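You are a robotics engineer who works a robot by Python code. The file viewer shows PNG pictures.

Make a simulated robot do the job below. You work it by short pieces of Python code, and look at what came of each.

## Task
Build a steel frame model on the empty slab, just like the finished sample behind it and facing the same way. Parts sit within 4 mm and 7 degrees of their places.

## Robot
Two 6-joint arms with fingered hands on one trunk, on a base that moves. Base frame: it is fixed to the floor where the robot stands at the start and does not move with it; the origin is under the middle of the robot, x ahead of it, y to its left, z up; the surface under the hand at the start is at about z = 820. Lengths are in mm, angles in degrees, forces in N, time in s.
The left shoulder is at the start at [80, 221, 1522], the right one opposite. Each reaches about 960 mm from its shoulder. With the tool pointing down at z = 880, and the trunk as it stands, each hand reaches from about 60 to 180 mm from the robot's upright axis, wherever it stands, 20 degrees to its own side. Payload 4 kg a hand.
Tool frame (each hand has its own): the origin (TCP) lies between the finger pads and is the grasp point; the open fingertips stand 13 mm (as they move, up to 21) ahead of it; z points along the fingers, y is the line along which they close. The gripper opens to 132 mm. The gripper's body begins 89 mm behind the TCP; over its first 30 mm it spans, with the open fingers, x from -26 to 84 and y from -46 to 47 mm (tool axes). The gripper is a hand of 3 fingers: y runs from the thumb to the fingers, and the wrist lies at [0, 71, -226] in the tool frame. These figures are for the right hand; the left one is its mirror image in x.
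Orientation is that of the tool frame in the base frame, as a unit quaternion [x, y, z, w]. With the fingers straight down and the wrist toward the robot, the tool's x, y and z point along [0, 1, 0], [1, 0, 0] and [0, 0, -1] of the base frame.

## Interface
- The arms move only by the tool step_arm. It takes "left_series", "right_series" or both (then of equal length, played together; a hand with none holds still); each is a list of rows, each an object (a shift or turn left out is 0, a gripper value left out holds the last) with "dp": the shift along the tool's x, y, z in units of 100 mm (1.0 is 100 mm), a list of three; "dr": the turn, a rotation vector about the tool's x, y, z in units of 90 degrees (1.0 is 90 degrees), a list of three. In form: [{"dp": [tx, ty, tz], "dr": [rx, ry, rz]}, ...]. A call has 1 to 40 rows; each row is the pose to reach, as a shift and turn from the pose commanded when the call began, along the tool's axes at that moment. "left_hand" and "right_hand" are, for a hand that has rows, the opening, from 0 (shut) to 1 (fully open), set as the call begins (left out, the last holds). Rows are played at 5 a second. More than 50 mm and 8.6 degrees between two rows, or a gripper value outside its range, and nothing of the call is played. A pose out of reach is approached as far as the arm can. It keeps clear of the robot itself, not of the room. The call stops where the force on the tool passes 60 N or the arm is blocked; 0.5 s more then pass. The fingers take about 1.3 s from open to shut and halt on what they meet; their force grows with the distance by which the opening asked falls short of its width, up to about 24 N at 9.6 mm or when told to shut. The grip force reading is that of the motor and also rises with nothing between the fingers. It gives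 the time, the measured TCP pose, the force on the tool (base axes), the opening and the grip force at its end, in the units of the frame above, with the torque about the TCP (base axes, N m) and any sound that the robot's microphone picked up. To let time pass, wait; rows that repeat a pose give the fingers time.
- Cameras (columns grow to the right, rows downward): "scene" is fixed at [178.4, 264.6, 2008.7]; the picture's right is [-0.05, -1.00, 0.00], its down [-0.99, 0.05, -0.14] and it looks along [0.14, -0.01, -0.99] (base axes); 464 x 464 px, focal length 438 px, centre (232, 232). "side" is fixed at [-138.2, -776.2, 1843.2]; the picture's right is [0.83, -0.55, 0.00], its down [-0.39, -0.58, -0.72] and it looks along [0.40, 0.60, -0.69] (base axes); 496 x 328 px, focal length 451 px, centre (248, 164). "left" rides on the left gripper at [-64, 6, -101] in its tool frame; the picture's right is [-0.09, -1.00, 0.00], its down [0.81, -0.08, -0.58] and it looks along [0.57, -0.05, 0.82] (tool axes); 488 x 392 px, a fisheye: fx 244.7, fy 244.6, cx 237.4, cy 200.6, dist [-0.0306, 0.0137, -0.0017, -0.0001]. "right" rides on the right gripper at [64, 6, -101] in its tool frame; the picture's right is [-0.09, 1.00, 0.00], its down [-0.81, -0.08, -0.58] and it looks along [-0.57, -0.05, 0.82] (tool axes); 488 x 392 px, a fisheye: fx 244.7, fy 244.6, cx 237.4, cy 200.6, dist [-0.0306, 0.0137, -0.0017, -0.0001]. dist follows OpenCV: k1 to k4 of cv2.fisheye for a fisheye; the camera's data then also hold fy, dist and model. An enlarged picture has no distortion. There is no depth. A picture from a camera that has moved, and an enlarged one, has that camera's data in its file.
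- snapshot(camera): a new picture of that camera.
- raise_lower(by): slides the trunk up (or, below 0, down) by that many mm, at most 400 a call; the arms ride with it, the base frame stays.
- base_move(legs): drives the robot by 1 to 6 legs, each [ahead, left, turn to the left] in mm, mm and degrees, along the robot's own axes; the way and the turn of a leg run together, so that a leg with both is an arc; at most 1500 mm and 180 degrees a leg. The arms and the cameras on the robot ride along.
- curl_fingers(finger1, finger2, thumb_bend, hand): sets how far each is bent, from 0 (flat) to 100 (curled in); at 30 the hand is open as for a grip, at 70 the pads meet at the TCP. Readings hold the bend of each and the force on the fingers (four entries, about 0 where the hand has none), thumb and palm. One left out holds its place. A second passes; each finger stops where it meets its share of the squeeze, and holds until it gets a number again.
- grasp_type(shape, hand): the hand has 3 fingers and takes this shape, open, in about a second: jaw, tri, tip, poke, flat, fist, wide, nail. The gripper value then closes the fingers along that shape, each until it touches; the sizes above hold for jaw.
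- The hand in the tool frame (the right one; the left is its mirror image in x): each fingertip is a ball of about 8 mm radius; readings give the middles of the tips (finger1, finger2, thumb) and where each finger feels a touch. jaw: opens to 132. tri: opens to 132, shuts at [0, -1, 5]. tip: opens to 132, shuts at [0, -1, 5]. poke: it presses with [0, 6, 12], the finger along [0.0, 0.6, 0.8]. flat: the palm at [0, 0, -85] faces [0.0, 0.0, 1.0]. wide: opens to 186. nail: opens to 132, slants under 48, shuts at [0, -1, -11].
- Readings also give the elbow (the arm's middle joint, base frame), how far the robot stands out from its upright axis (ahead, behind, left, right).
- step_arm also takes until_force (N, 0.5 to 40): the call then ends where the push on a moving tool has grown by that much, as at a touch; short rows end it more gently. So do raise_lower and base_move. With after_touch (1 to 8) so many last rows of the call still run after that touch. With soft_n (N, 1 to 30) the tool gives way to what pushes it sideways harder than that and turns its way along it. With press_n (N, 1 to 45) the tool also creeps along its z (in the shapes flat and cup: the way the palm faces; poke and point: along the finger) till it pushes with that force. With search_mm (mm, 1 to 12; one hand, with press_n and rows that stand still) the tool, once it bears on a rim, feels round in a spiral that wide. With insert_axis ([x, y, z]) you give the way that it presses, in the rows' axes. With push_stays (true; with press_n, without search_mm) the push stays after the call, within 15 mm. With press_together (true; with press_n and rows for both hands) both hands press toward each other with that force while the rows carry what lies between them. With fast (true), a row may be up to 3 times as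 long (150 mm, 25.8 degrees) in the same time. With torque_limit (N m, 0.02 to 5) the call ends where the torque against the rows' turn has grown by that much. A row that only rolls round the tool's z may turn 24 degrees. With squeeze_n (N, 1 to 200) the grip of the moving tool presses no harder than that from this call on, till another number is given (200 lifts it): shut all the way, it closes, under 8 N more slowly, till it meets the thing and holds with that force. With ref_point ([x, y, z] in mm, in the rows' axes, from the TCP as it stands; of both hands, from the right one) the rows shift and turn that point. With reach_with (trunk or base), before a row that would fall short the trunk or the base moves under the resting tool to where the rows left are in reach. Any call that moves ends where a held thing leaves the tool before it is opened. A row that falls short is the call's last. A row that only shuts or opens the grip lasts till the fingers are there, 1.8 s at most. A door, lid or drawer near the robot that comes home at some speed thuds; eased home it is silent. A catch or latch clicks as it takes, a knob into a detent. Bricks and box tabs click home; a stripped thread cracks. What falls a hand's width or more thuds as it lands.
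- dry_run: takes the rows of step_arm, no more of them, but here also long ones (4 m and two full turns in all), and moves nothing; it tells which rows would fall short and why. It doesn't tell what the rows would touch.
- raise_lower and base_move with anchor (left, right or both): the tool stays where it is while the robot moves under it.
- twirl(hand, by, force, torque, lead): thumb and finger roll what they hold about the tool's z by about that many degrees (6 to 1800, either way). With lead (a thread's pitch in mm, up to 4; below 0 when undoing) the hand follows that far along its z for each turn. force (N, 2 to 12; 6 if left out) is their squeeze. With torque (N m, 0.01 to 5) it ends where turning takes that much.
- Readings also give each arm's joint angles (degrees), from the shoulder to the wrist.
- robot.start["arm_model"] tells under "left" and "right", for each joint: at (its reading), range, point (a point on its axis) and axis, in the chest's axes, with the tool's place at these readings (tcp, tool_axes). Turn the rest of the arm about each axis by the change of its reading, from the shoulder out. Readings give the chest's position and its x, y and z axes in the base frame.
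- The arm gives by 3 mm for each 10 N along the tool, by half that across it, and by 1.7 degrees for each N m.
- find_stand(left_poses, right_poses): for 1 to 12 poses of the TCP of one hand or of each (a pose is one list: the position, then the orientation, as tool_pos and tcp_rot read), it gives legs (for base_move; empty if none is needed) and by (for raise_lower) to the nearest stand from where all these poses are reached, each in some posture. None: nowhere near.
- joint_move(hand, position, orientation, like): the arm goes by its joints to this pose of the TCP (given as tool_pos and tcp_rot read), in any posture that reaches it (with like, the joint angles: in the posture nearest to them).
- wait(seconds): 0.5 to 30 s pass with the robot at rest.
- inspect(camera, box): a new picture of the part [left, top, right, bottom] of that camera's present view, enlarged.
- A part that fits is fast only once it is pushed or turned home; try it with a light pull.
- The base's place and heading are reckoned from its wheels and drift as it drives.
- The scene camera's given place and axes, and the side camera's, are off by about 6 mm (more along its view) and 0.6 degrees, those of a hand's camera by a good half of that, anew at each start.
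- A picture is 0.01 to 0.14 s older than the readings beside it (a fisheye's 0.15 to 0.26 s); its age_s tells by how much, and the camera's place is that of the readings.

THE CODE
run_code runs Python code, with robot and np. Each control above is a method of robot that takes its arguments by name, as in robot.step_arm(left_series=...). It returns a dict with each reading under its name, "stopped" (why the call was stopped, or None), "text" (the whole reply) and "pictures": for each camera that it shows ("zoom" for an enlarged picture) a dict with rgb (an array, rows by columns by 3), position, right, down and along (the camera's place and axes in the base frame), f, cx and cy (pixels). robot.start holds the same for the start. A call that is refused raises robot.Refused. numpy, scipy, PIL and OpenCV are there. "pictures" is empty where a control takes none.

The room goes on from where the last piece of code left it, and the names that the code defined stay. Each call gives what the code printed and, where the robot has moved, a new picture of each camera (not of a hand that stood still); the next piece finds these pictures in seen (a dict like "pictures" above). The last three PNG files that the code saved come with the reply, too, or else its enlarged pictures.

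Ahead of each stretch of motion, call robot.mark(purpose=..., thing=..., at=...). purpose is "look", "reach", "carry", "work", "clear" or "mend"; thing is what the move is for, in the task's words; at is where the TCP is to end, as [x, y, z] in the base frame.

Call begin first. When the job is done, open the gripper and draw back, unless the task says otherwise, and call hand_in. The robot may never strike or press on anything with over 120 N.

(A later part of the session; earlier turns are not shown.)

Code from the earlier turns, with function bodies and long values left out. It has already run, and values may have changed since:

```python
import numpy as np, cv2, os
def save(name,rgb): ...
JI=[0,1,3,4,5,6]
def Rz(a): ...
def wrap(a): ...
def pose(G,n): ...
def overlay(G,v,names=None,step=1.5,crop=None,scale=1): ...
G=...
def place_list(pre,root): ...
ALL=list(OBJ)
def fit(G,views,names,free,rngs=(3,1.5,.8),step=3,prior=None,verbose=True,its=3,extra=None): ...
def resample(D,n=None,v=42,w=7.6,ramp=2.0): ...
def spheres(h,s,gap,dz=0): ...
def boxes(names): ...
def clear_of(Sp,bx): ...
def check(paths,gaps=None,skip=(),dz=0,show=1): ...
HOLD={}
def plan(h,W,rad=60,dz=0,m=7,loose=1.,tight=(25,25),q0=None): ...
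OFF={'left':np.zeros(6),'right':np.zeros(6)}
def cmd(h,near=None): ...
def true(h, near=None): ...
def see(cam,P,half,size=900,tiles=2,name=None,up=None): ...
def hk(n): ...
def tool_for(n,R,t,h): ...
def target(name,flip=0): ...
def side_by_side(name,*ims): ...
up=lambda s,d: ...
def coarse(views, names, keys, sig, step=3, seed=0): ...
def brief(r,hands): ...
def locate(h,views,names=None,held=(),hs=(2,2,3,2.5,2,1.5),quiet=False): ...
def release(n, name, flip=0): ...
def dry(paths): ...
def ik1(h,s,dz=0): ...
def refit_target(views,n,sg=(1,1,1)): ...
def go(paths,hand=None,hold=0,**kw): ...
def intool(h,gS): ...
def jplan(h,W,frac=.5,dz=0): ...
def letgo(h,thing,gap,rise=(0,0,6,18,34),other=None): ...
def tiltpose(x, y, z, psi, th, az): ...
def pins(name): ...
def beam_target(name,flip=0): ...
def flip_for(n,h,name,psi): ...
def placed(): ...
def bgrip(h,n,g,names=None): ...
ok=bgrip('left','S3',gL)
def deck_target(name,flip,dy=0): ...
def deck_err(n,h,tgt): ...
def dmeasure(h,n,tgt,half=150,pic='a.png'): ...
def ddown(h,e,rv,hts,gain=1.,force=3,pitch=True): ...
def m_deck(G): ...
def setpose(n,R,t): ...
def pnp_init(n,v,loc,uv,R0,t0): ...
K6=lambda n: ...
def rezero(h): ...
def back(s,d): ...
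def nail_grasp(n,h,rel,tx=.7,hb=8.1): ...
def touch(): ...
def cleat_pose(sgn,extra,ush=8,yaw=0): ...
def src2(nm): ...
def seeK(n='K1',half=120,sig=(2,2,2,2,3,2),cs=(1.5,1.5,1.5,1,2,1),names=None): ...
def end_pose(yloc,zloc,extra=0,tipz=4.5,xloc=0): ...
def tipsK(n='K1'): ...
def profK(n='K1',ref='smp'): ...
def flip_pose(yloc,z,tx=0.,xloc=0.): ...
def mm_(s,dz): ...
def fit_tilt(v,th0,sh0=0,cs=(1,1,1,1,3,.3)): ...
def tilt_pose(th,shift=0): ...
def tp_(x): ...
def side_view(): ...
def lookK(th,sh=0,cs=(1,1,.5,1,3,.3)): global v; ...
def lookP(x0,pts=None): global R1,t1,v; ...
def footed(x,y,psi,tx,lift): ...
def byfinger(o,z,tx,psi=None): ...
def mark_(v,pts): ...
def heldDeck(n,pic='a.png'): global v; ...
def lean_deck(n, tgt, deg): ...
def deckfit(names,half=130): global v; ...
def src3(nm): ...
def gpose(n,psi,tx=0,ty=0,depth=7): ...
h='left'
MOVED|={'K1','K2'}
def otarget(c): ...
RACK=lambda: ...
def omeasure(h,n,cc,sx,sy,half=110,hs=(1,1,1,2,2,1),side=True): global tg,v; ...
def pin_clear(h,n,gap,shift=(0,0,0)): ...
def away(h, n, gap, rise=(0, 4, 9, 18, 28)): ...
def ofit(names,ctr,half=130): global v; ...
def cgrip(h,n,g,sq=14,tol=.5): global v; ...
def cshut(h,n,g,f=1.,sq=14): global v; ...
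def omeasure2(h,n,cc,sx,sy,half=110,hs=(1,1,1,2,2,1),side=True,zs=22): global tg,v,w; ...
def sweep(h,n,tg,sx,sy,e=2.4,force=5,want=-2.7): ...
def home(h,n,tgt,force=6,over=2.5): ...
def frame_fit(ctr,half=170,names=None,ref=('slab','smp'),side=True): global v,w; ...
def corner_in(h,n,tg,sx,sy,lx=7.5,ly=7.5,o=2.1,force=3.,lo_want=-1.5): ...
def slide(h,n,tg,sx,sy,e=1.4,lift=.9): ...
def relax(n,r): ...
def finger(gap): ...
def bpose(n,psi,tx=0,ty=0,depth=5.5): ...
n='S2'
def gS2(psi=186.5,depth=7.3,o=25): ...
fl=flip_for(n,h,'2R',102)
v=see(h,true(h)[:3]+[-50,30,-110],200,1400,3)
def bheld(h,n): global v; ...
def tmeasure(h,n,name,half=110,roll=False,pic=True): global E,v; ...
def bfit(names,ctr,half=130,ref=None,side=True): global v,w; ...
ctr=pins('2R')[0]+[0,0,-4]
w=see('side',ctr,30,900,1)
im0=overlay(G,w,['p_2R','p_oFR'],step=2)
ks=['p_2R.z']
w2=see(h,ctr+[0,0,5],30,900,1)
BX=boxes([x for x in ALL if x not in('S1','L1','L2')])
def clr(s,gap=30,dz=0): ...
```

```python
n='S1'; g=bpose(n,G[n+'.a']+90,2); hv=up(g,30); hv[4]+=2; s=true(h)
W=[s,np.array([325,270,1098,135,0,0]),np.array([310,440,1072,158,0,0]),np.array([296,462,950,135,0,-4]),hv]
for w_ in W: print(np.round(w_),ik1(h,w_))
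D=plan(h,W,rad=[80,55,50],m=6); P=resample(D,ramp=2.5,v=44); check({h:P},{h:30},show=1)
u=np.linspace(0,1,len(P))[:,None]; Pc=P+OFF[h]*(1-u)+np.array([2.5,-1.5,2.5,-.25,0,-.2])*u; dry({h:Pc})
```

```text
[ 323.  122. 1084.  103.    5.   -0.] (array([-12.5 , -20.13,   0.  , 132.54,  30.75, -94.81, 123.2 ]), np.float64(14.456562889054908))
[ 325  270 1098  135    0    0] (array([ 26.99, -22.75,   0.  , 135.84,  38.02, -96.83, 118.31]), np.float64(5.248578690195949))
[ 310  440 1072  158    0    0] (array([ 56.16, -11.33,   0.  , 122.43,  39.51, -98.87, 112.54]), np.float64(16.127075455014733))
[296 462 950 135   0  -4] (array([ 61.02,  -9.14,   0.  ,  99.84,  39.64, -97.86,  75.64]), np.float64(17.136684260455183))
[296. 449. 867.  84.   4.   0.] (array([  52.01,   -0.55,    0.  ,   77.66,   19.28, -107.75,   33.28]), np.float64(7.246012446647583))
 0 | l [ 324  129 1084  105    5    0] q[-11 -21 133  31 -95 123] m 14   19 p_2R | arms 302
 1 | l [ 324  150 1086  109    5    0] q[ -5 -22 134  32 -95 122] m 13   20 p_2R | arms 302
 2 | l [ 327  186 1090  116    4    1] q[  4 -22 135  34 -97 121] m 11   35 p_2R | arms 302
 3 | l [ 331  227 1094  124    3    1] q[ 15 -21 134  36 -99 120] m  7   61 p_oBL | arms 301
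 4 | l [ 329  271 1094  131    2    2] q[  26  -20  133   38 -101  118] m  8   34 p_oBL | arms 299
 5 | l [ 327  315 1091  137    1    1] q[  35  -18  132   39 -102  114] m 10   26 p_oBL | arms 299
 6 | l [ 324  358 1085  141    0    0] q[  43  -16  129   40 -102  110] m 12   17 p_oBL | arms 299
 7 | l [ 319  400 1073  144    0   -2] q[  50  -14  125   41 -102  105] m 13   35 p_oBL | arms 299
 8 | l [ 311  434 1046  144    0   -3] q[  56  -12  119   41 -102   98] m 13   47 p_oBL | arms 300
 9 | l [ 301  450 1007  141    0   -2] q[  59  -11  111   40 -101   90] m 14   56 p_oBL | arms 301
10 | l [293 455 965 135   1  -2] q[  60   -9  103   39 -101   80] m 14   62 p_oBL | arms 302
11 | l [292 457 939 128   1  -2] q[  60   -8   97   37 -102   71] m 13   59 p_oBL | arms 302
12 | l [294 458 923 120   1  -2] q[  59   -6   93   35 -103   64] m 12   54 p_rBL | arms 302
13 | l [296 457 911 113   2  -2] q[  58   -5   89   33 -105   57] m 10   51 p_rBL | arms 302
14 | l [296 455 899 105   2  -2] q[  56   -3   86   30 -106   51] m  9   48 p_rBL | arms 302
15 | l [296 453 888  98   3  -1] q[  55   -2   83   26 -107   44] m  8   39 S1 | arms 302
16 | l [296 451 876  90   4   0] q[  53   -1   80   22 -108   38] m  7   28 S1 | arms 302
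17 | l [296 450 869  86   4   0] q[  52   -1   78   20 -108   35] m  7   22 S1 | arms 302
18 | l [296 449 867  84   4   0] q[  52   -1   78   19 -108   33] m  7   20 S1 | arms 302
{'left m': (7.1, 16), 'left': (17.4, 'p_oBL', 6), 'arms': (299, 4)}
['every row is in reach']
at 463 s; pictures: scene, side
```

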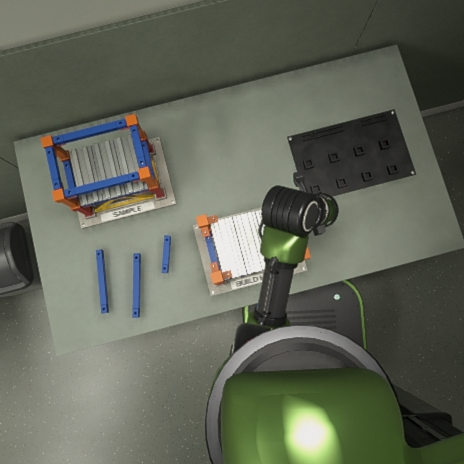

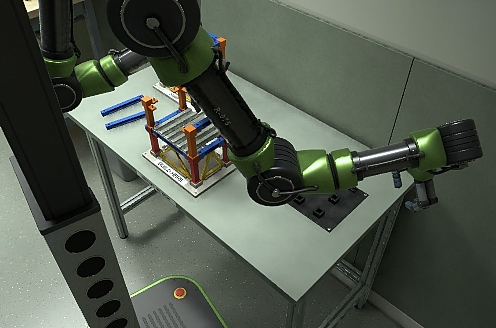

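```python
sT=np.array([*target('2L')[1][:2],1048,-77.8,5.2,0]); hT=up(sT,28)
WB=[up(g,14),tiltpose(290,480,872,66,10,55),tiltpose(275,520,900,30,18,57),tiltpose(262,530,960,-30,12,58),np.array([268,480,1070,-75,2,3]),np.array([282,370,1102,-80,4,0]),up(hT,10),hT]
for w_ in WB: print(np.round(w_),ik1(h,w_))
DB=jplan(h,WB); PB=resample(DB,ramp=2.5); check({h:PB},{h:10},show=1,skip=['S1'])
```

```text
[296. 449. 851.  84.   2.   0.] (array([  52.68,    1.63,    0.  ,   71.97,   19.69, -106.35,   31.75]), np.float64(8.645340598612208))
[290. 480. 872.  66.  10.  -2.] (array([  53.43,   -0.58,    0.  ,   79.39,    8.19, -108.04,   12.42]), np.float64(6.959536773420552))
[275. 520. 900.  29.  16.   8.] (array([  51.61,   -3.77,    0.  ,   87.61,  -15.65, -103.69,  -19.82]), np.float64(11.312709605900352))
[262. 530. 960. -30.   0.  12.] (array([ 46.97,  -9.21,   0.  , 100.92, -41.09, -90.69, -73.54]), np.float64(18.791771152847225))
[ 268  480 1070  -75    2    3] (array([  45.37,  -14.66,    0.  ,  125.29,  -30.78,  -87.43, -124.32]), np.float64(13.3380905728563))
[ 282  370 1102  -80    4    0] (array([  24.28,  -19.99,    0.  ,  135.39,  -35.69, -102.57, -116.34]), np.float64(8.007656646471553))
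[ 282.  319. 1086.  -78.    5.    0.] (array([  13.22,  -23.1 ,    0.  ,  134.94,  -36.66, -107.31, -103.74]), np.float64(4.899456681743537))
[ 282.  319. 1076.  -78.    5.    0.] (array([  13.22,  -23.56,    0.  ,  133.52,  -36.33, -105.8 , -102.57]), np.float64(4.44378680393098))
 0 | l [295 452 852  83   3   0] q[  53    1   73   19 -106   30] m  9   19 table | arms 302
 1 | l [294 459 856  79   4  -1] q[  53    1   74   16 -107   26] m  8   23 table | arms 302
 2 | l [293 470 863  73   7  -2] q[  53    0   77   12 -107   19] m  8   29 table | arms 302
 3 | l [290 481 870  66  10  -2] q[  53   -1   79    8 -107   13] m  8   30 L2 | arms 302
 4 | l [288 490 876  59  13  -1] q[  53   -1   81    3 -107    6] m  8   30 L2 | arms 302
 5 | l [286 499 881  51  15   1] q[  53   -2   83   -2 -106   -1] m  9   35 L2 | arms 302
 6 | l [283 507 887  44  16   3] q[  52   -3   84   -6 -105   -7] m 10   40 L2 | arms 302
 7 | l [282 513 893  36  17   5] q[  52   -3   86  -11 -104  -14] m 11   43 L2 | arms 302
 8 | l [281 518 900  28  17   7] q[  51   -4   88  -15 -103  -20] m 12   47 L2 | arms 302
 9 | l [281 521 906  21  17   9] q[  51   -4   89  -18 -102  -27] m 13   53 L2 | arms 302
10 | l [281 524 913  13  16  11] q[  50   -5   91  -22 -100  -33] m 15   60 L2 | arms 302
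11 | l [280 525 920   6  14  12] q[ 50  -6  93 -25 -99 -40] m 16   67 L2 | arms 302
12 | l [279 526 927  -2  13  13] q[ 49  -6  94 -28 -97 -46] m 18   73 p_oFL | arms 302
13 | l [278 526 935  -9  10  13] q[ 49  -7  96 -31 -96 -53] m 19   75 p_oFL | arms 302
14 | l [276 526 943 -16   8  13] q[ 48  -8  98 -34 -94 -60] m 20   78 p_oFL | arms 302
15 | l [275 524 954 -23   6  13] q[ 48  -9 100 -36 -93 -67] m 19   82 p_oFL | arms 302
16 | l [274 520 966 -30   5  11] q[ 47  -9 103 -37 -92 -75] m 19   87 p_oFL | arms 302
17 | l [273 516 979 -37   3  10] q[ 47 -10 106 -37 -91 -82] m 18   94 p_oFL | arms 301
18 | l [273 510 994 -44   3   8] q[ 46 -11 109 -37 -90 -90] m 17  102 p_oFL | arms 301
19 | l [ 273  503 1011  -52    3    7] q[ 46 -12 113 -36 -89 -98] m 16  112 p_oFL | arms 301
20 | l [ 274  493 1029  -59    3    6] q[  46  -13  117  -34  -89 -106] m 15  108 p_oBL | arms 300
21 | l [ 274  480 1048  -66    3    4] q[  44  -14  121  -33  -89 -114] m 14  102 p_oBL | arms 300
22 | l [ 277  459 1069  -73    3    3] q[  41  -15  126  -32  -91 -119] m 13   92 p_oBL | arms 299
23 | l [ 281  422 1086  -78    3    1] q[  35  -17  130  -33  -95 -120] m 11   68 p_oBL | arms 299
24 | l [ 284  382 1095  -79    4    0] q[  27  -19  134  -35 -101 -117] m  9   50 p_oBL | arms 299
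25 | l [ 284  343 1094  -79    5    0] q[  19  -22  135  -36 -105 -110] m  6   39 p_oBL | arms 300
26 | l [ 283  321 1084  -78    5    0] q[  14  -23  135  -37 -107 -104] m  5   33 p_oBL | arms 301
27 | l [ 282  319 1076  -78    5    0] q[  13  -24  134  -36 -106 -103] m  4   28 p_oBL | arms 301
{'left m': (4.4, 27), 'left': (19.2, 'table', 0), 'arms': (299, 22)}
at 463 s; pictures: none, as the robot has not moved
```

```python
W=[s,np.array([322,270,1102,135,0,0]),np.array([306,440,1088,158,0,0]),np.array([296,462,950,135,0,-4]),hv]
D=plan(h,W,rad=[80,55,50],m=6); P=resample(D,ramp=2.5,v=44); check({h:P},{h:30},show=0)
u=np.linspace(0,1,len(P))[:,None]; Pc=P+OFF[h]*(1-u)+np.array([2.5,-1.5,2.5,-.25,0,-.2])*u
LEFTS=lambda:['slab','smp','p_rFL','p_rBL','s_rFL','s_rFR','s_yF']+[x for x in('S1','L1','L2') if x in ALL and x not in MOVED and x not in HOLD]
if dry({h:Pc}):
    robot.mark(purpose='reach',thing='top left beam',at=[float(x) for x in g[:3]])
    go({h:Pc},hold=1)
    v=see(h,pose(G,n)[1],170,1400,3); locate(h,[v],names=LEFTS()); refit_target([v],n); g=bpose(n,G[n+'.a']+90,2); intool(h,g)
    save('a.png',overlay(G,v,LEFTS(),step=4))
```

```text
{'left m': (7.1, 3), 'left': (19.4, 'p_2R', 0), 'arms': (298, 6)}
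['every row is in reach']
t467.4 left [293.24 450.24 866.18  84.43   3.89  -0.31] F [0.0, -0.5, 0.0] M [-0.01, -0.02, 0.0] gap 29.6 ff [0.1, 0.0, 0.0, 0.1, 0.0, 0.0] tips [[-13.1, 23.4, 4.9], [11.8, 22.3, 5.3], [-0.8, -23.6, 4.1]] q [52.9, -0.9, 0.0, 78.0, 19.2, -107.9, 32.2] chest [2.5, -0.7, 1585.2]
fit n 1085 median |e| mm 0.170
left true [294.06 449.03 867.24  84.48   3.94  -0.34] corr [ 0.77 -1.24  1.09  0.04 -0.03  0.05] read-true [-0.36  1.97 -0.54] cmd-true [ 4.06 -1.21  1.82 -0.32  0.06  0.14]
S1 moved in my model by [-0.09 -0.09 -0.04]
tool off by (tool axes) [  1.45   0.73 -30.68] [ 0.11  1.94 -0.34]
at 467 s; pictures: scene, left, side, a.png
```

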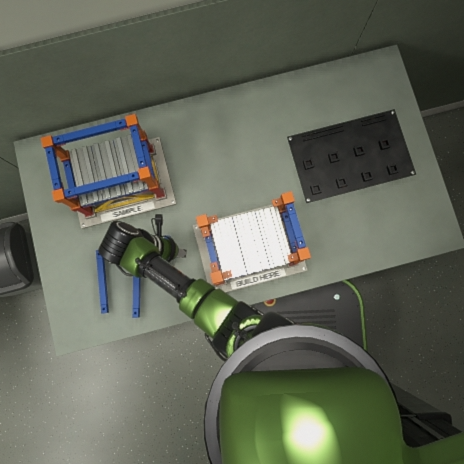

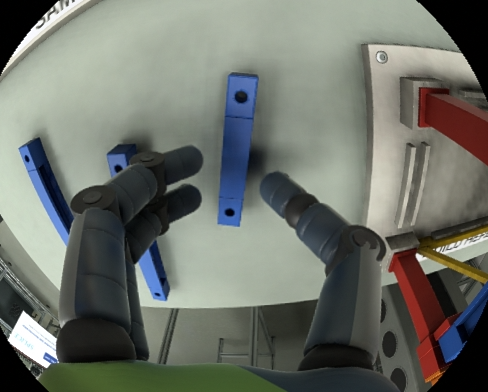

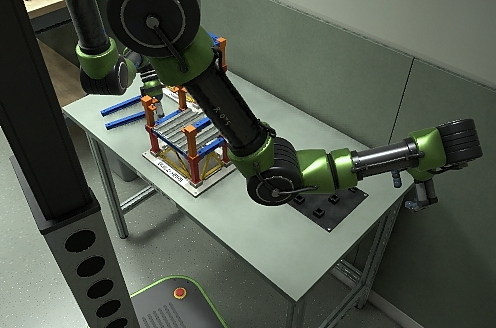

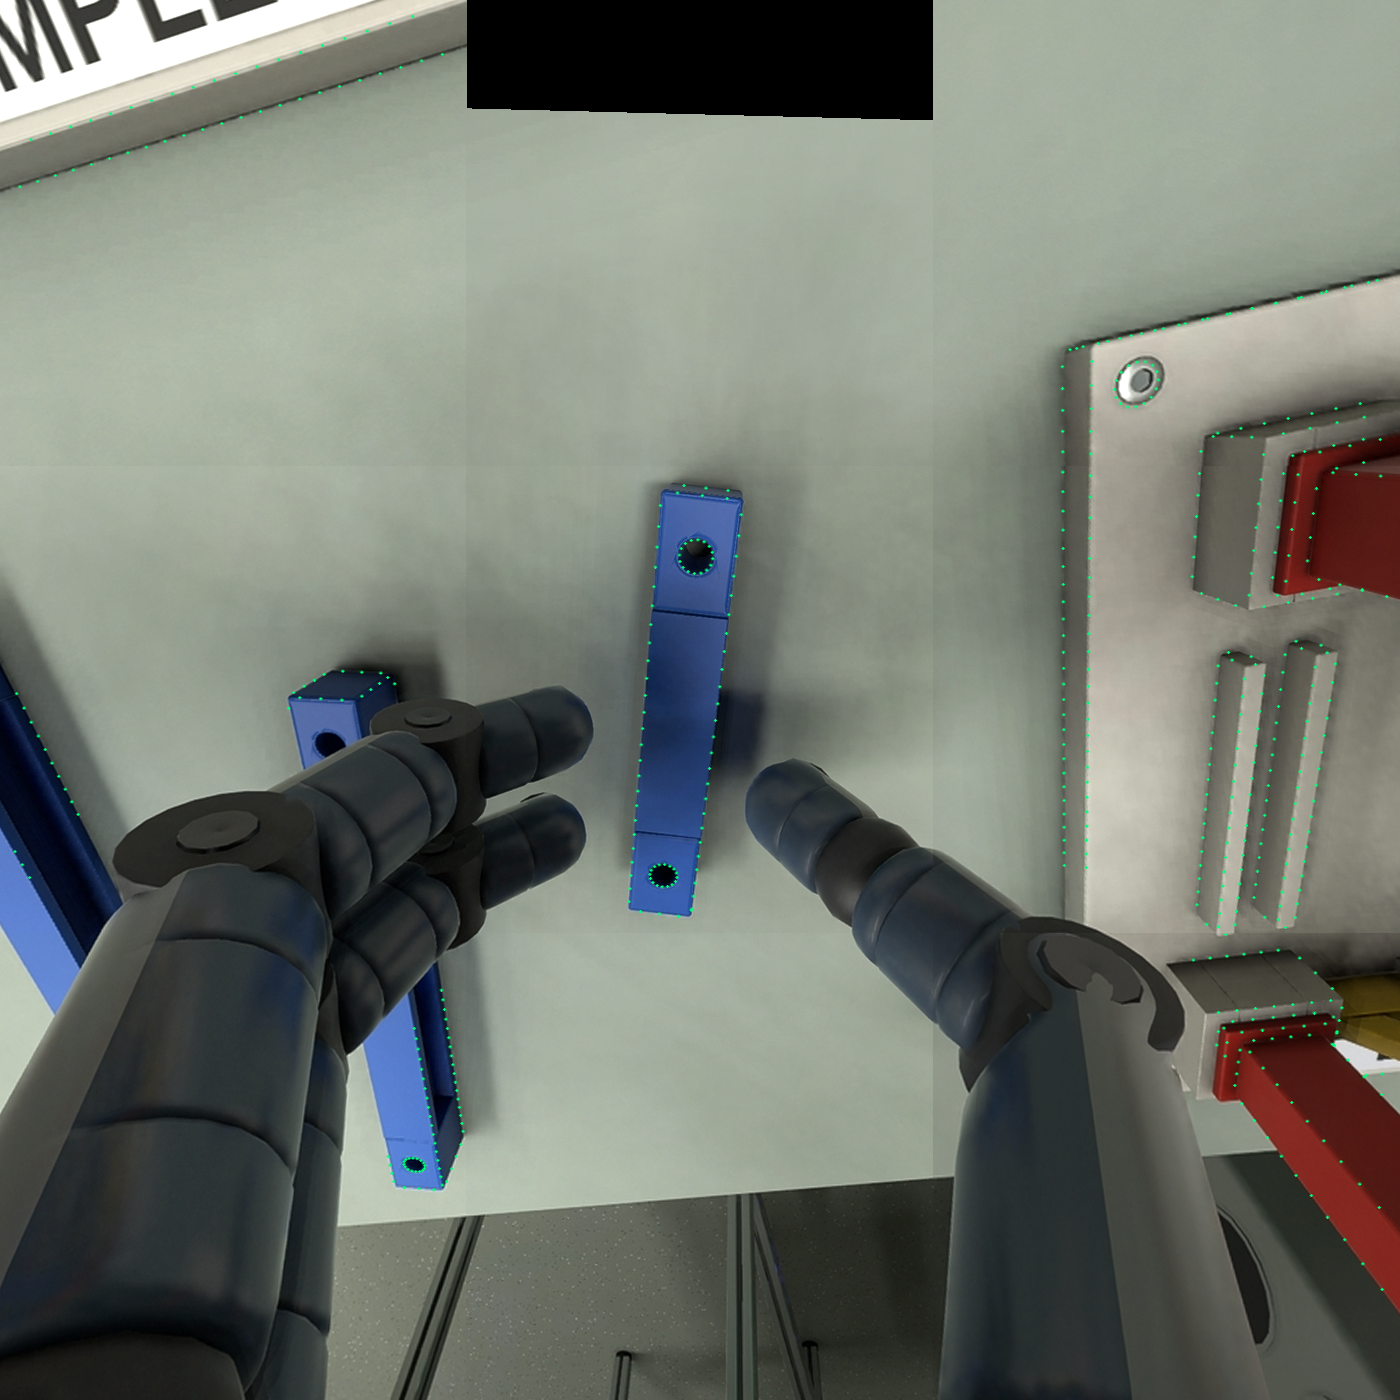

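```python
for nm in ['bpose','bgrip','bheld','inhand','flip_for','beam_target','tool_for','tmeasure','bdown','release','letgo']:
    print('#####',nm); 
    try: src2(nm)
    except Exception as e: print(e)
```

```text
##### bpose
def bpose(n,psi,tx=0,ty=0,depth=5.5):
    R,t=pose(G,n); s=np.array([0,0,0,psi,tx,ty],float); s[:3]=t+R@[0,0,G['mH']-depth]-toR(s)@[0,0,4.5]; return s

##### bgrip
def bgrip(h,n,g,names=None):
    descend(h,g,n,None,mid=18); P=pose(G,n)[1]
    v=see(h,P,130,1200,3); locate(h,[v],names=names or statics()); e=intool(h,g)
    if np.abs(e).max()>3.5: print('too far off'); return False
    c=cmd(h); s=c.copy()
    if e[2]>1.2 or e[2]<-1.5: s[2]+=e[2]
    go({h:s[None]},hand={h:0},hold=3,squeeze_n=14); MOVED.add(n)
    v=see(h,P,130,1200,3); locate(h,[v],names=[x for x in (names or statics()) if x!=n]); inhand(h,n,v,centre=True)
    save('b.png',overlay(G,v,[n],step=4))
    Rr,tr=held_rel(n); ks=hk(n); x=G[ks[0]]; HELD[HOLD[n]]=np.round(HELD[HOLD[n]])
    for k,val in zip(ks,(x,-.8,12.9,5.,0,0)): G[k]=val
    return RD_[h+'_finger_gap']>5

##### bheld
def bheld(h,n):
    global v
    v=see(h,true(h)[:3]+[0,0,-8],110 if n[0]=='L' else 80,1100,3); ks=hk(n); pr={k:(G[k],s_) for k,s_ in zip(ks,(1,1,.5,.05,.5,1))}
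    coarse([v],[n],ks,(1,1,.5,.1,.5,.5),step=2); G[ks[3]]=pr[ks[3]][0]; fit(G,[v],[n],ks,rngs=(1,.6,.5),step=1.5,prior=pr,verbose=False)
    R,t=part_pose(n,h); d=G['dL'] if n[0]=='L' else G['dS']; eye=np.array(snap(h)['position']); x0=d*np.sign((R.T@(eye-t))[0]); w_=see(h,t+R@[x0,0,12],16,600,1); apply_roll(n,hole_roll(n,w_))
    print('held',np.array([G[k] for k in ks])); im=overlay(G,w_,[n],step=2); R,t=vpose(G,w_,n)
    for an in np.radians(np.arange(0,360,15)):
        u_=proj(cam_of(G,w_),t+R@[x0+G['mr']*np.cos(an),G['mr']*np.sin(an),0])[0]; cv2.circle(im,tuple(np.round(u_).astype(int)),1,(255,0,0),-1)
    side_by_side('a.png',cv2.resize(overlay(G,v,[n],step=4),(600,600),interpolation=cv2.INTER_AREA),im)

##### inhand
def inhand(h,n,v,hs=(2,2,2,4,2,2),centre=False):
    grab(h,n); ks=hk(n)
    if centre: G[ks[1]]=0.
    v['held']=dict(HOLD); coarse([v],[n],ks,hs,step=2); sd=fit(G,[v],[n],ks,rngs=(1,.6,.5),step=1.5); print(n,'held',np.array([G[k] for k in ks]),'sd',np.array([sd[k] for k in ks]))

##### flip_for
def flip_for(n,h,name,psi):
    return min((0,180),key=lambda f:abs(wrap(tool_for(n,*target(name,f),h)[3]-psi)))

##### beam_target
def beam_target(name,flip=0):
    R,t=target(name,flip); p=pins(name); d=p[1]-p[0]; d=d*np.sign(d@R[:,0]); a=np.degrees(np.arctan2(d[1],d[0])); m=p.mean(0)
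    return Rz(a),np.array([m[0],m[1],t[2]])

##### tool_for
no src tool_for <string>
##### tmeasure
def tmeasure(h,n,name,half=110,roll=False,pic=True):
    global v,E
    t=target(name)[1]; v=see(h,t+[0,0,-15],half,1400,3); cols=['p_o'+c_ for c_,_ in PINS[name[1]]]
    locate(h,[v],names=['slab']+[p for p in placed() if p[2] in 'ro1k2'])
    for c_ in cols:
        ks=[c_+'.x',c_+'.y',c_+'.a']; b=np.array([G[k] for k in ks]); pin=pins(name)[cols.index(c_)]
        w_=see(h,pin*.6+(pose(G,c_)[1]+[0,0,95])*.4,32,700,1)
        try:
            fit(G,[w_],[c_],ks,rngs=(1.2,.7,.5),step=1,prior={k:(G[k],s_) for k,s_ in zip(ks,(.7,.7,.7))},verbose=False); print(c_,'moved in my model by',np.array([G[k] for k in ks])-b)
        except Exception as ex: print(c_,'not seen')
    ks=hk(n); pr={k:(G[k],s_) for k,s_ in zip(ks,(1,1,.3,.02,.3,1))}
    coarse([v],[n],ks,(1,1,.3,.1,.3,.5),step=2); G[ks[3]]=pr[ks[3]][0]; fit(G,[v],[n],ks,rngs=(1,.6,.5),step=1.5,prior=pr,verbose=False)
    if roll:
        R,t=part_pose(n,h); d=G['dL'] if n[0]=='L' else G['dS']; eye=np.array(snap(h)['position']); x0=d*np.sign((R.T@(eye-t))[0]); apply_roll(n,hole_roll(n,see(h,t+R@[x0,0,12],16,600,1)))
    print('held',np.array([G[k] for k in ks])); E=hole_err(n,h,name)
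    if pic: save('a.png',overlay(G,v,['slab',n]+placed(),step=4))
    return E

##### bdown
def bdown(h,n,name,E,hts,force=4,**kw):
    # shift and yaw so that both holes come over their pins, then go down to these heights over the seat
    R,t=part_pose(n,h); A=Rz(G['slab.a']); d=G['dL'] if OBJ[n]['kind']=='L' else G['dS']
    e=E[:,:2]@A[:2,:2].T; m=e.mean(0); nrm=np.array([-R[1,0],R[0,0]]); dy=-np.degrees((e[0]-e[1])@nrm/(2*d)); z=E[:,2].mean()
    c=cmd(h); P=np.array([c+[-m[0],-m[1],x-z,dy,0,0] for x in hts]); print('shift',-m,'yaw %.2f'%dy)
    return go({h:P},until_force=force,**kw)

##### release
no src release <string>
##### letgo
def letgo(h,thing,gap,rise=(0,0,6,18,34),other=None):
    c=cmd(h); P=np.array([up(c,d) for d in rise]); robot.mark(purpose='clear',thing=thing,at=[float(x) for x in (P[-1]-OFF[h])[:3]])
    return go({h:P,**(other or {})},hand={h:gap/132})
at 467 s; pictures: none, as the robot has not moved
```

```python
print(true(h),g,OFF[h])
ok=bgrip(h,'S1',g,names=LEFTS()); print(ok); brief()
```

```text
[294.06 449.03 867.24  84.48   3.94  -0.34] [295.53 449.23 836.55  84.37   2.     0.  ] [ 4.06 -1.21  1.82 -0.32  0.06  0.14]
{'left m': (7.2, 0), 'left': (3.8, 'table', 4), 'arms': (302, 0)}
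t468.8 left [294.75 449.43 835.62  84.33   2.07   0.25] F [0.0, -0.4, 1.6] M [-0.04, 0.0, -0.01] gap 29.6 ff [0.0, 0.0, 0.0, 0.0, 1.0, 0.0] tips [[-13.1, 23.4, 4.9], [11.8, 22.3, 5.3], [-0.8, -23.6, 4.1]] q [53.1, 2.5, 0.0, 68.1, 19.2, -103.7, 30.1] chest [2.6, -0.7, 1585.3]
fit n 462 median |e| mm 0.122
left true [294.54 448.38 835.92  84.17   2.04   0.09] corr [-0.49 -1.15  0.47 -0.05 -0.15 -0.17] read-true [-0.84  1.42 -0.92] cmd-true [ 5.06 -0.35  2.45 -0.11  0.03  0.05]
tool off by (tool axes) [ 0.91 -0.97  0.6 ] [-0.21  0.04  0.09]
t471.0 left [294.84 449.53 835.13  84.33   2.08   0.25] F [0.1, 0.5, -0.6] M [-0.01, -0.01, 0.01] gap 8.7 ff [7.7, 6.9, 0.1, 0.0, 14.6, 0.0] tips [[-12.1, 9.0, 4.6], [11.3, 10.5, 5.7], [-0.4, -12.5, 3.5]] q [53.1, 2.5, 0.0, 68.1, 19.2, -103.6, 30.1] chest [2.8, -0.4, 1585.2]
fit n 328 median |e| mm 0.172
left true [294.56 448.04 835.24  84.12   2.14   0.2 ] corr [-0.39 -1.82  0.17  0.05 -0.06 -0.21] read-true [-1.46  1.66 -0.34] cmd-true [ 5.03 -0.02  3.13 -0.07 -0.07 -0.06]
in hand [-0.9   0.87 15.22]
fit n 186 median |e| mm 0.044
S1 held [-0.78 -1.79 13.3   2.67  0.43  3.89] sd [0.12 0.45 0.23 1.53 0.23 0.05]
True
Traceback (most recent call last):
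  File "code330", line 2, in <module>
    ok=bgrip(h,'S1',g,names=LEFTS()); print(ok); brief()
                                                 ~~~~~^^
TypeError: brief() missing 2 required positional arguments: 'r' and 'hands'
at 471 s; pictures: scene, left, side, b.png
```

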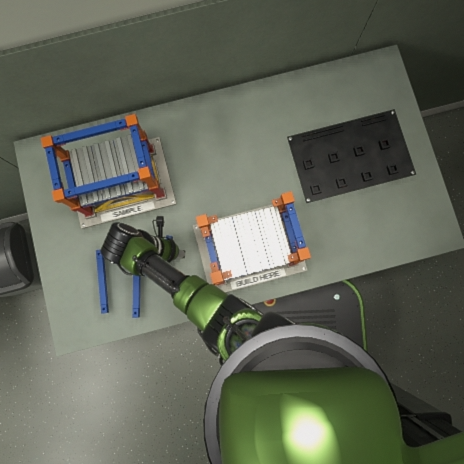

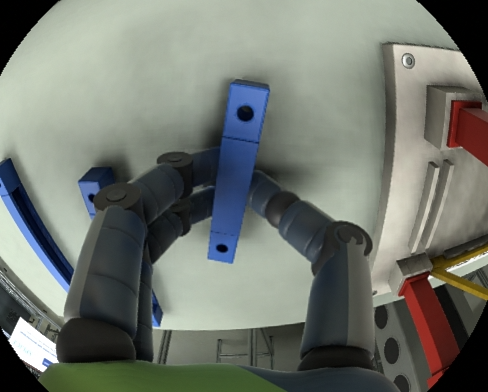

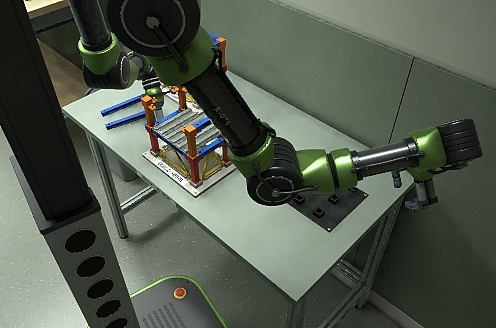

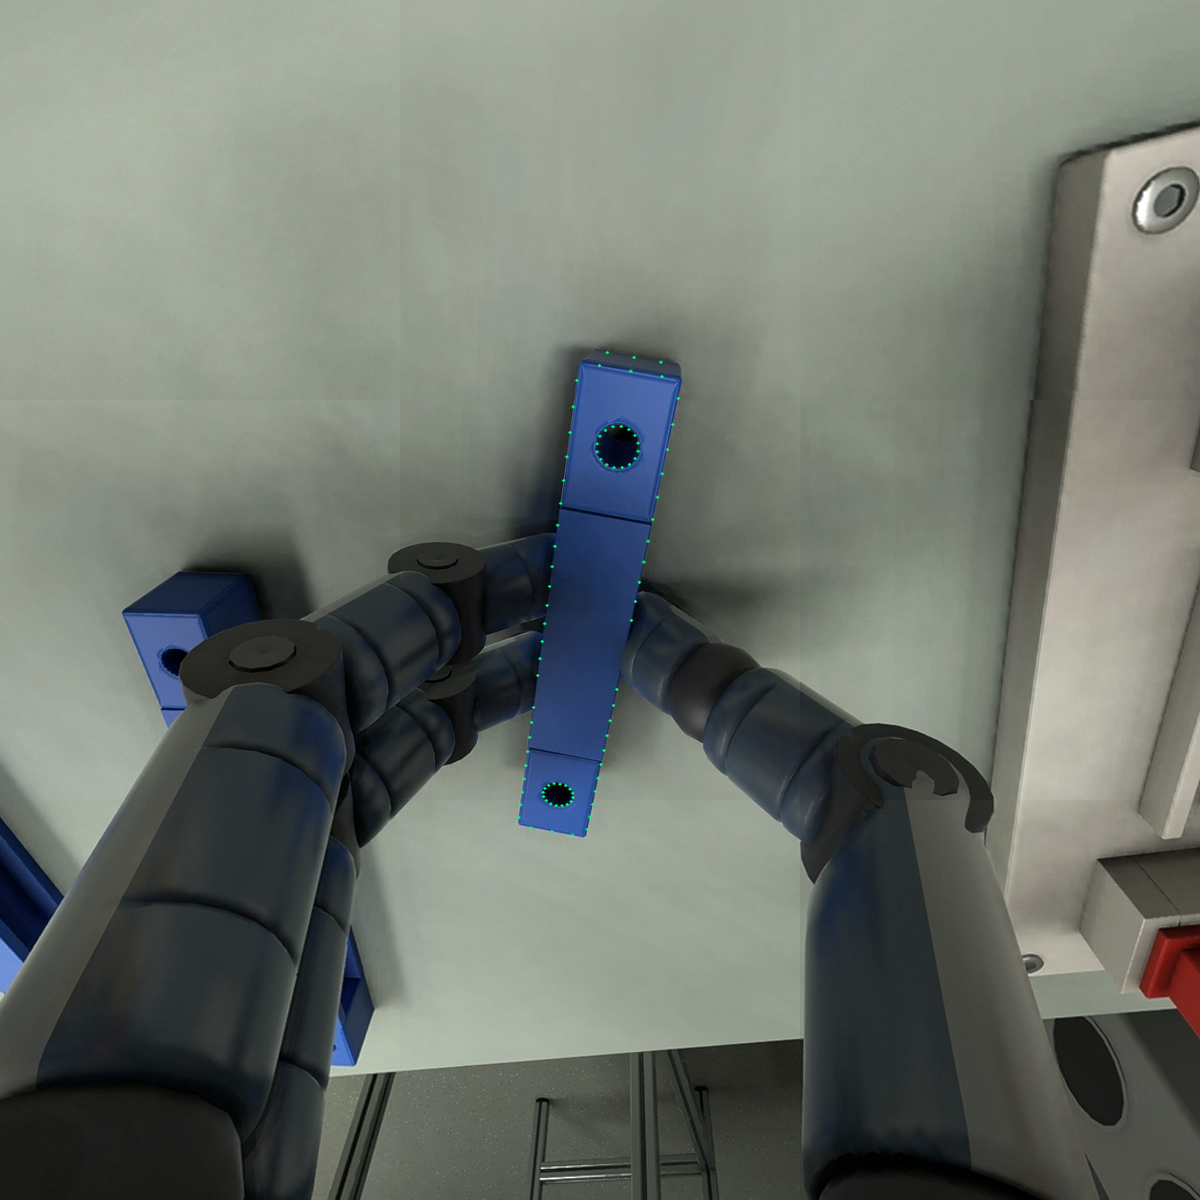

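```python
for nm in ['jplan','plan','resample','withlift','both','dry','go','check','tiltpose','cmd','true','up','near','hole_err','bfit','descend','took','brief','hole_roll','apply_roll']:
    print('#####',nm); 
    try: src2(nm)
    except Exception as e: print(e)
```

```text
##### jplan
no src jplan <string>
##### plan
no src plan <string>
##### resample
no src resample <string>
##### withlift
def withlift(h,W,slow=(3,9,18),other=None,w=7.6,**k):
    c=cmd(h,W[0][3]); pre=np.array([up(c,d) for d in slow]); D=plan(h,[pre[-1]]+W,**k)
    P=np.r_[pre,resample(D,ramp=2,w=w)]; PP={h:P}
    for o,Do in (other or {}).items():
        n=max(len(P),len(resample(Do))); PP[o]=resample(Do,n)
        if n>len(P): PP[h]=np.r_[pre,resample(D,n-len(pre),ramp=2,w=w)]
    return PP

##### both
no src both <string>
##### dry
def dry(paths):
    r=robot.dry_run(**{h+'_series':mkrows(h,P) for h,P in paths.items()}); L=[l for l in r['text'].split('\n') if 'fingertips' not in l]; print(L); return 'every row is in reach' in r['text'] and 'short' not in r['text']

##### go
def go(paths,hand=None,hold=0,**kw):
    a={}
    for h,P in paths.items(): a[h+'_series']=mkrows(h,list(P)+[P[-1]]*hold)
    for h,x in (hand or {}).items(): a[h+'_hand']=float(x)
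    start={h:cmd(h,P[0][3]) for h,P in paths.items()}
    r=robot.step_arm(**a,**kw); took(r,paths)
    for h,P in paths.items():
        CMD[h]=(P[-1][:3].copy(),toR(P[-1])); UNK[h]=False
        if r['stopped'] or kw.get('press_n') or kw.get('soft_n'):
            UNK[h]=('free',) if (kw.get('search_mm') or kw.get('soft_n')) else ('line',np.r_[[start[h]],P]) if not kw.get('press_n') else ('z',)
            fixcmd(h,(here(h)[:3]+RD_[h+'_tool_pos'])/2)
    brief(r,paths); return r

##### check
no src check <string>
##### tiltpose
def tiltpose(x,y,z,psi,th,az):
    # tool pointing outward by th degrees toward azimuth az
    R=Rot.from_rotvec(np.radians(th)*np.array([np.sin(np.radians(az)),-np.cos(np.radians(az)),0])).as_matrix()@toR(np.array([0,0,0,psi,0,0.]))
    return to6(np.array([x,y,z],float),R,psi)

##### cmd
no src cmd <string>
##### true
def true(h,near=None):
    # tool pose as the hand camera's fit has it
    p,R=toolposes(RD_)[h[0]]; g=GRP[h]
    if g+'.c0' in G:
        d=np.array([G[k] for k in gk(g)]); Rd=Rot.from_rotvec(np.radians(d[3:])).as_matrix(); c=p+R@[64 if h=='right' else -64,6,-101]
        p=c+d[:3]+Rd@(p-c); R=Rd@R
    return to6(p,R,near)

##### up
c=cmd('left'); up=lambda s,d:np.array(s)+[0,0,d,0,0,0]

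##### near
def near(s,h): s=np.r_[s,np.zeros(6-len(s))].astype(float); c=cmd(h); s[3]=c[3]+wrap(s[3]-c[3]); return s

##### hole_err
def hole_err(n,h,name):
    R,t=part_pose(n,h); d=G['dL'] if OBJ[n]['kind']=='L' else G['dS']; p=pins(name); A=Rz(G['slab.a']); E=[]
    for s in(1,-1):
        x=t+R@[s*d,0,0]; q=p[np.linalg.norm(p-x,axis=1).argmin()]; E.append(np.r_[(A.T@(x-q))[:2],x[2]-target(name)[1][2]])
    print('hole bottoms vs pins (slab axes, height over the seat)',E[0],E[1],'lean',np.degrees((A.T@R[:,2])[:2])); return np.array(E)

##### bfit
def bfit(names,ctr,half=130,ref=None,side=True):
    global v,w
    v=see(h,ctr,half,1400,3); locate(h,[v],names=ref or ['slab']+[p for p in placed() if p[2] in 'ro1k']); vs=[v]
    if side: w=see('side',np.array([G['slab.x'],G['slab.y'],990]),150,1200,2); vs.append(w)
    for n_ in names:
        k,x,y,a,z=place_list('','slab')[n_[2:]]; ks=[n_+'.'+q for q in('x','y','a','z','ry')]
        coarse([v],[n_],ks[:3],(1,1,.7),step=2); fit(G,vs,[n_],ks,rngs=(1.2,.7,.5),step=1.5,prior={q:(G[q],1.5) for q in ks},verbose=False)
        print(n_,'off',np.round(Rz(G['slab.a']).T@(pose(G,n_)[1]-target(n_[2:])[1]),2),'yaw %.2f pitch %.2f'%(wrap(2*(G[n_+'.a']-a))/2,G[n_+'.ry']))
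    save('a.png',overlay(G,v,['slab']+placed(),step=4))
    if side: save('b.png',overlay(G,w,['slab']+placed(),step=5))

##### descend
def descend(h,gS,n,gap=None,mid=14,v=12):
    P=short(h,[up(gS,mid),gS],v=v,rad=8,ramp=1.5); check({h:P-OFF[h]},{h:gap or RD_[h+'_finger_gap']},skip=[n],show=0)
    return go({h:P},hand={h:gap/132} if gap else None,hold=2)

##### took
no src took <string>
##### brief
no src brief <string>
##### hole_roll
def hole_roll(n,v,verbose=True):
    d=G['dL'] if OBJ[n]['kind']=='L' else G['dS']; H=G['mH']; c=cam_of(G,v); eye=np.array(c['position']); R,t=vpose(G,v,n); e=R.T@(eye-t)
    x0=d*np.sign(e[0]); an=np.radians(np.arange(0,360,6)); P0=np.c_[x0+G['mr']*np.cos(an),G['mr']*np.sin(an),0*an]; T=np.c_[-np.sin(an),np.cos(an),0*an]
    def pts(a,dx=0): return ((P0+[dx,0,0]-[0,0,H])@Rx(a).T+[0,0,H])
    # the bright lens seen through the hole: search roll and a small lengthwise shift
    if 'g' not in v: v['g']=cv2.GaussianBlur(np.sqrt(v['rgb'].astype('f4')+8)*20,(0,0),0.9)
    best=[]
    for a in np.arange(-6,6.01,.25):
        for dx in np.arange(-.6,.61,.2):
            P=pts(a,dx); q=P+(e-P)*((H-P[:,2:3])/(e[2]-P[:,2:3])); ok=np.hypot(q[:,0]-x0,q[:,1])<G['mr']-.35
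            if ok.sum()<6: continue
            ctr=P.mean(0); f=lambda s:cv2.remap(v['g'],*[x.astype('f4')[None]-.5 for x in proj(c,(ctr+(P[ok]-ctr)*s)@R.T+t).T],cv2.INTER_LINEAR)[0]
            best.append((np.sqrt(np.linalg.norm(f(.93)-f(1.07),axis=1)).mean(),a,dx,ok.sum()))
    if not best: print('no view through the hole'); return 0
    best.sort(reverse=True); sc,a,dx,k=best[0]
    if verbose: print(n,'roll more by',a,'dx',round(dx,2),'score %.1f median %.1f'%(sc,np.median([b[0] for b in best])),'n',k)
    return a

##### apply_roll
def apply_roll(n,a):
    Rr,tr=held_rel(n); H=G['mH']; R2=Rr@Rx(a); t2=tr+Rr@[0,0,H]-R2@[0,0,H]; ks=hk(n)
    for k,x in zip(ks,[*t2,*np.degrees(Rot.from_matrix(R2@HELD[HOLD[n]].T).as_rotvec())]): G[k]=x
at 471 s; pictures: none, as the robot has not moved
```

```python
import inspect as _i
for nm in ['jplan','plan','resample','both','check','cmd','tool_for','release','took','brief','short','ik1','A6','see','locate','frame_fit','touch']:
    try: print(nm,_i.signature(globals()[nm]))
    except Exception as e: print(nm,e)
n='S1'; fl=flip_for(n,h,'2L',282); tgB=beam_target('2L',fl); sT=tool_for(n,*tgB,h); sT[3]=-78+wrap(sT[3]+78); hT=up(sT,28); print(fl,sT)
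g0=true(h,84); print(g0, cmd(h,84))
WB=[up(g0,18),tiltpose(290,480,872,66,10,55),tiltpose(275,520,900,30,18,57),tiltpose(262,530,960,-30,12,58),np.array([268,480,1070,-75,2,3.]),np.array([282,370,1102,-80,4,0.]),up(hT,10),hT]
D=jplan(h,WB); print(type(D),np.shape(D))
```

```text
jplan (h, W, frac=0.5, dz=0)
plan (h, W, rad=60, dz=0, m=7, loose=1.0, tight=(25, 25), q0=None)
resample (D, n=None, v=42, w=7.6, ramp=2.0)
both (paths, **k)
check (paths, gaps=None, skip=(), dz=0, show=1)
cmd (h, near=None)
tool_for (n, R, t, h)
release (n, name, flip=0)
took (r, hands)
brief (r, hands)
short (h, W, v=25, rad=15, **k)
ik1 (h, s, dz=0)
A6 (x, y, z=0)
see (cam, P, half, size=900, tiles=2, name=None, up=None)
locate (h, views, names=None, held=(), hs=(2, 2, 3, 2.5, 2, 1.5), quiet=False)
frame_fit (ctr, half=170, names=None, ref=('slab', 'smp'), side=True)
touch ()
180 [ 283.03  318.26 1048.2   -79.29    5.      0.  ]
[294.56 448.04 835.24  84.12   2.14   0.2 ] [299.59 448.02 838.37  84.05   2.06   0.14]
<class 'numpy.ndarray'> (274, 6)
at 471 s; pictures: none, as the robot has not moved
```

```python
robot.mark(purpose='carry',thing='top left beam',at=[float(x) for x in sT[:3]])
c=cmd(h,84); go({h:np.array([up(c,3),up(c,9),up(c,18)])})
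bheld(h,n)
```

```text
t472.1 left [295.11 448.47 853.46  84.29   2.08   0.1 ] F [-0.5, -0.4, -0.3] M [0.03, -0.06, 0.0] gap 8.6 ff [7.9, 7.0, 0.0, 0.1, 14.6, 0.1] tips [[-12.1, 9.0, 4.6], [11.3, 10.5, 5.7], [-0.4, -12.5, 3.5]] q [53.0, 1.2, 0.0, 72.8, 19.5, -106.8, 31.4] chest [2.6, -0.7, 1585.2]
S1 roll more by -6.0 dx -0.2 score 5.2 median 3.5 n 14
held [-1.17 -2.7  12.4  11.   -0.2   2.21]
at 472 s; pictures: scene, left, side, a.png
```

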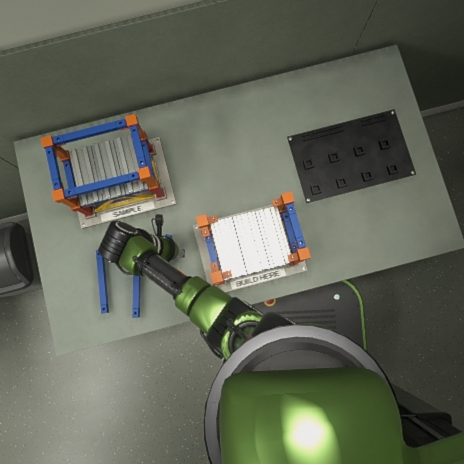

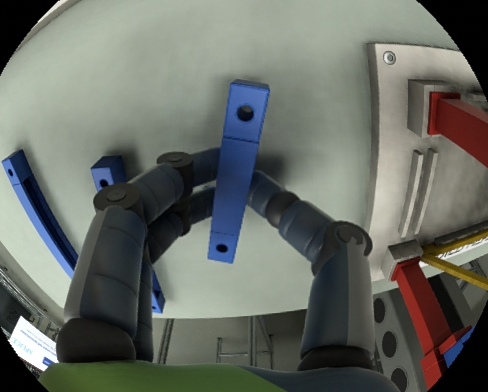

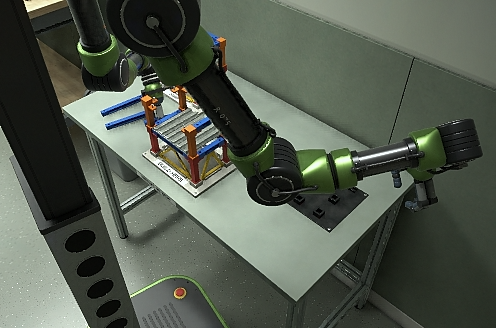

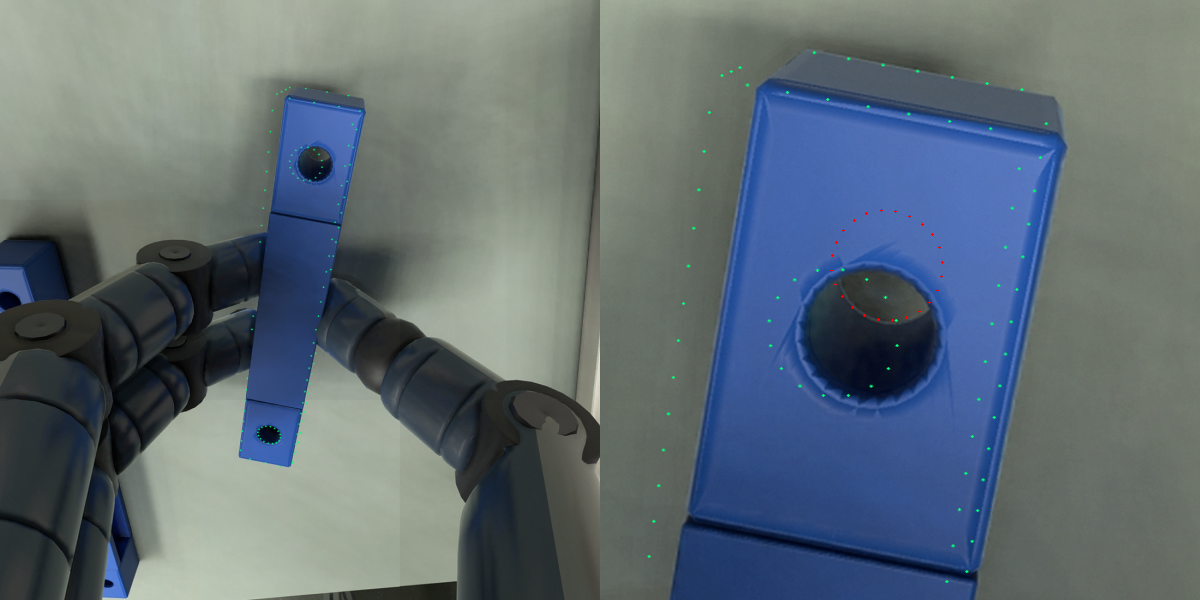

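```python
ks=hk(n)
for k,val in zip(ks,(-.8,-1.8,13.0,3.,0,3.9)): G[k]=val
bheld(h,n); bheld(h,n)
```

```text
S1 roll more by -2.5 dx -0.2 score 6.8 median 3.4 n 17
held [-1.03 -1.98 12.94  5.5   0.03  3.61]
S1 roll more by -0.75 dx -0.4 score 6.5 median 3.6 n 18
held [-1.04 -2.18 12.89  6.25  0.04  3.6 ]
at 472 s; pictures: a.png
```

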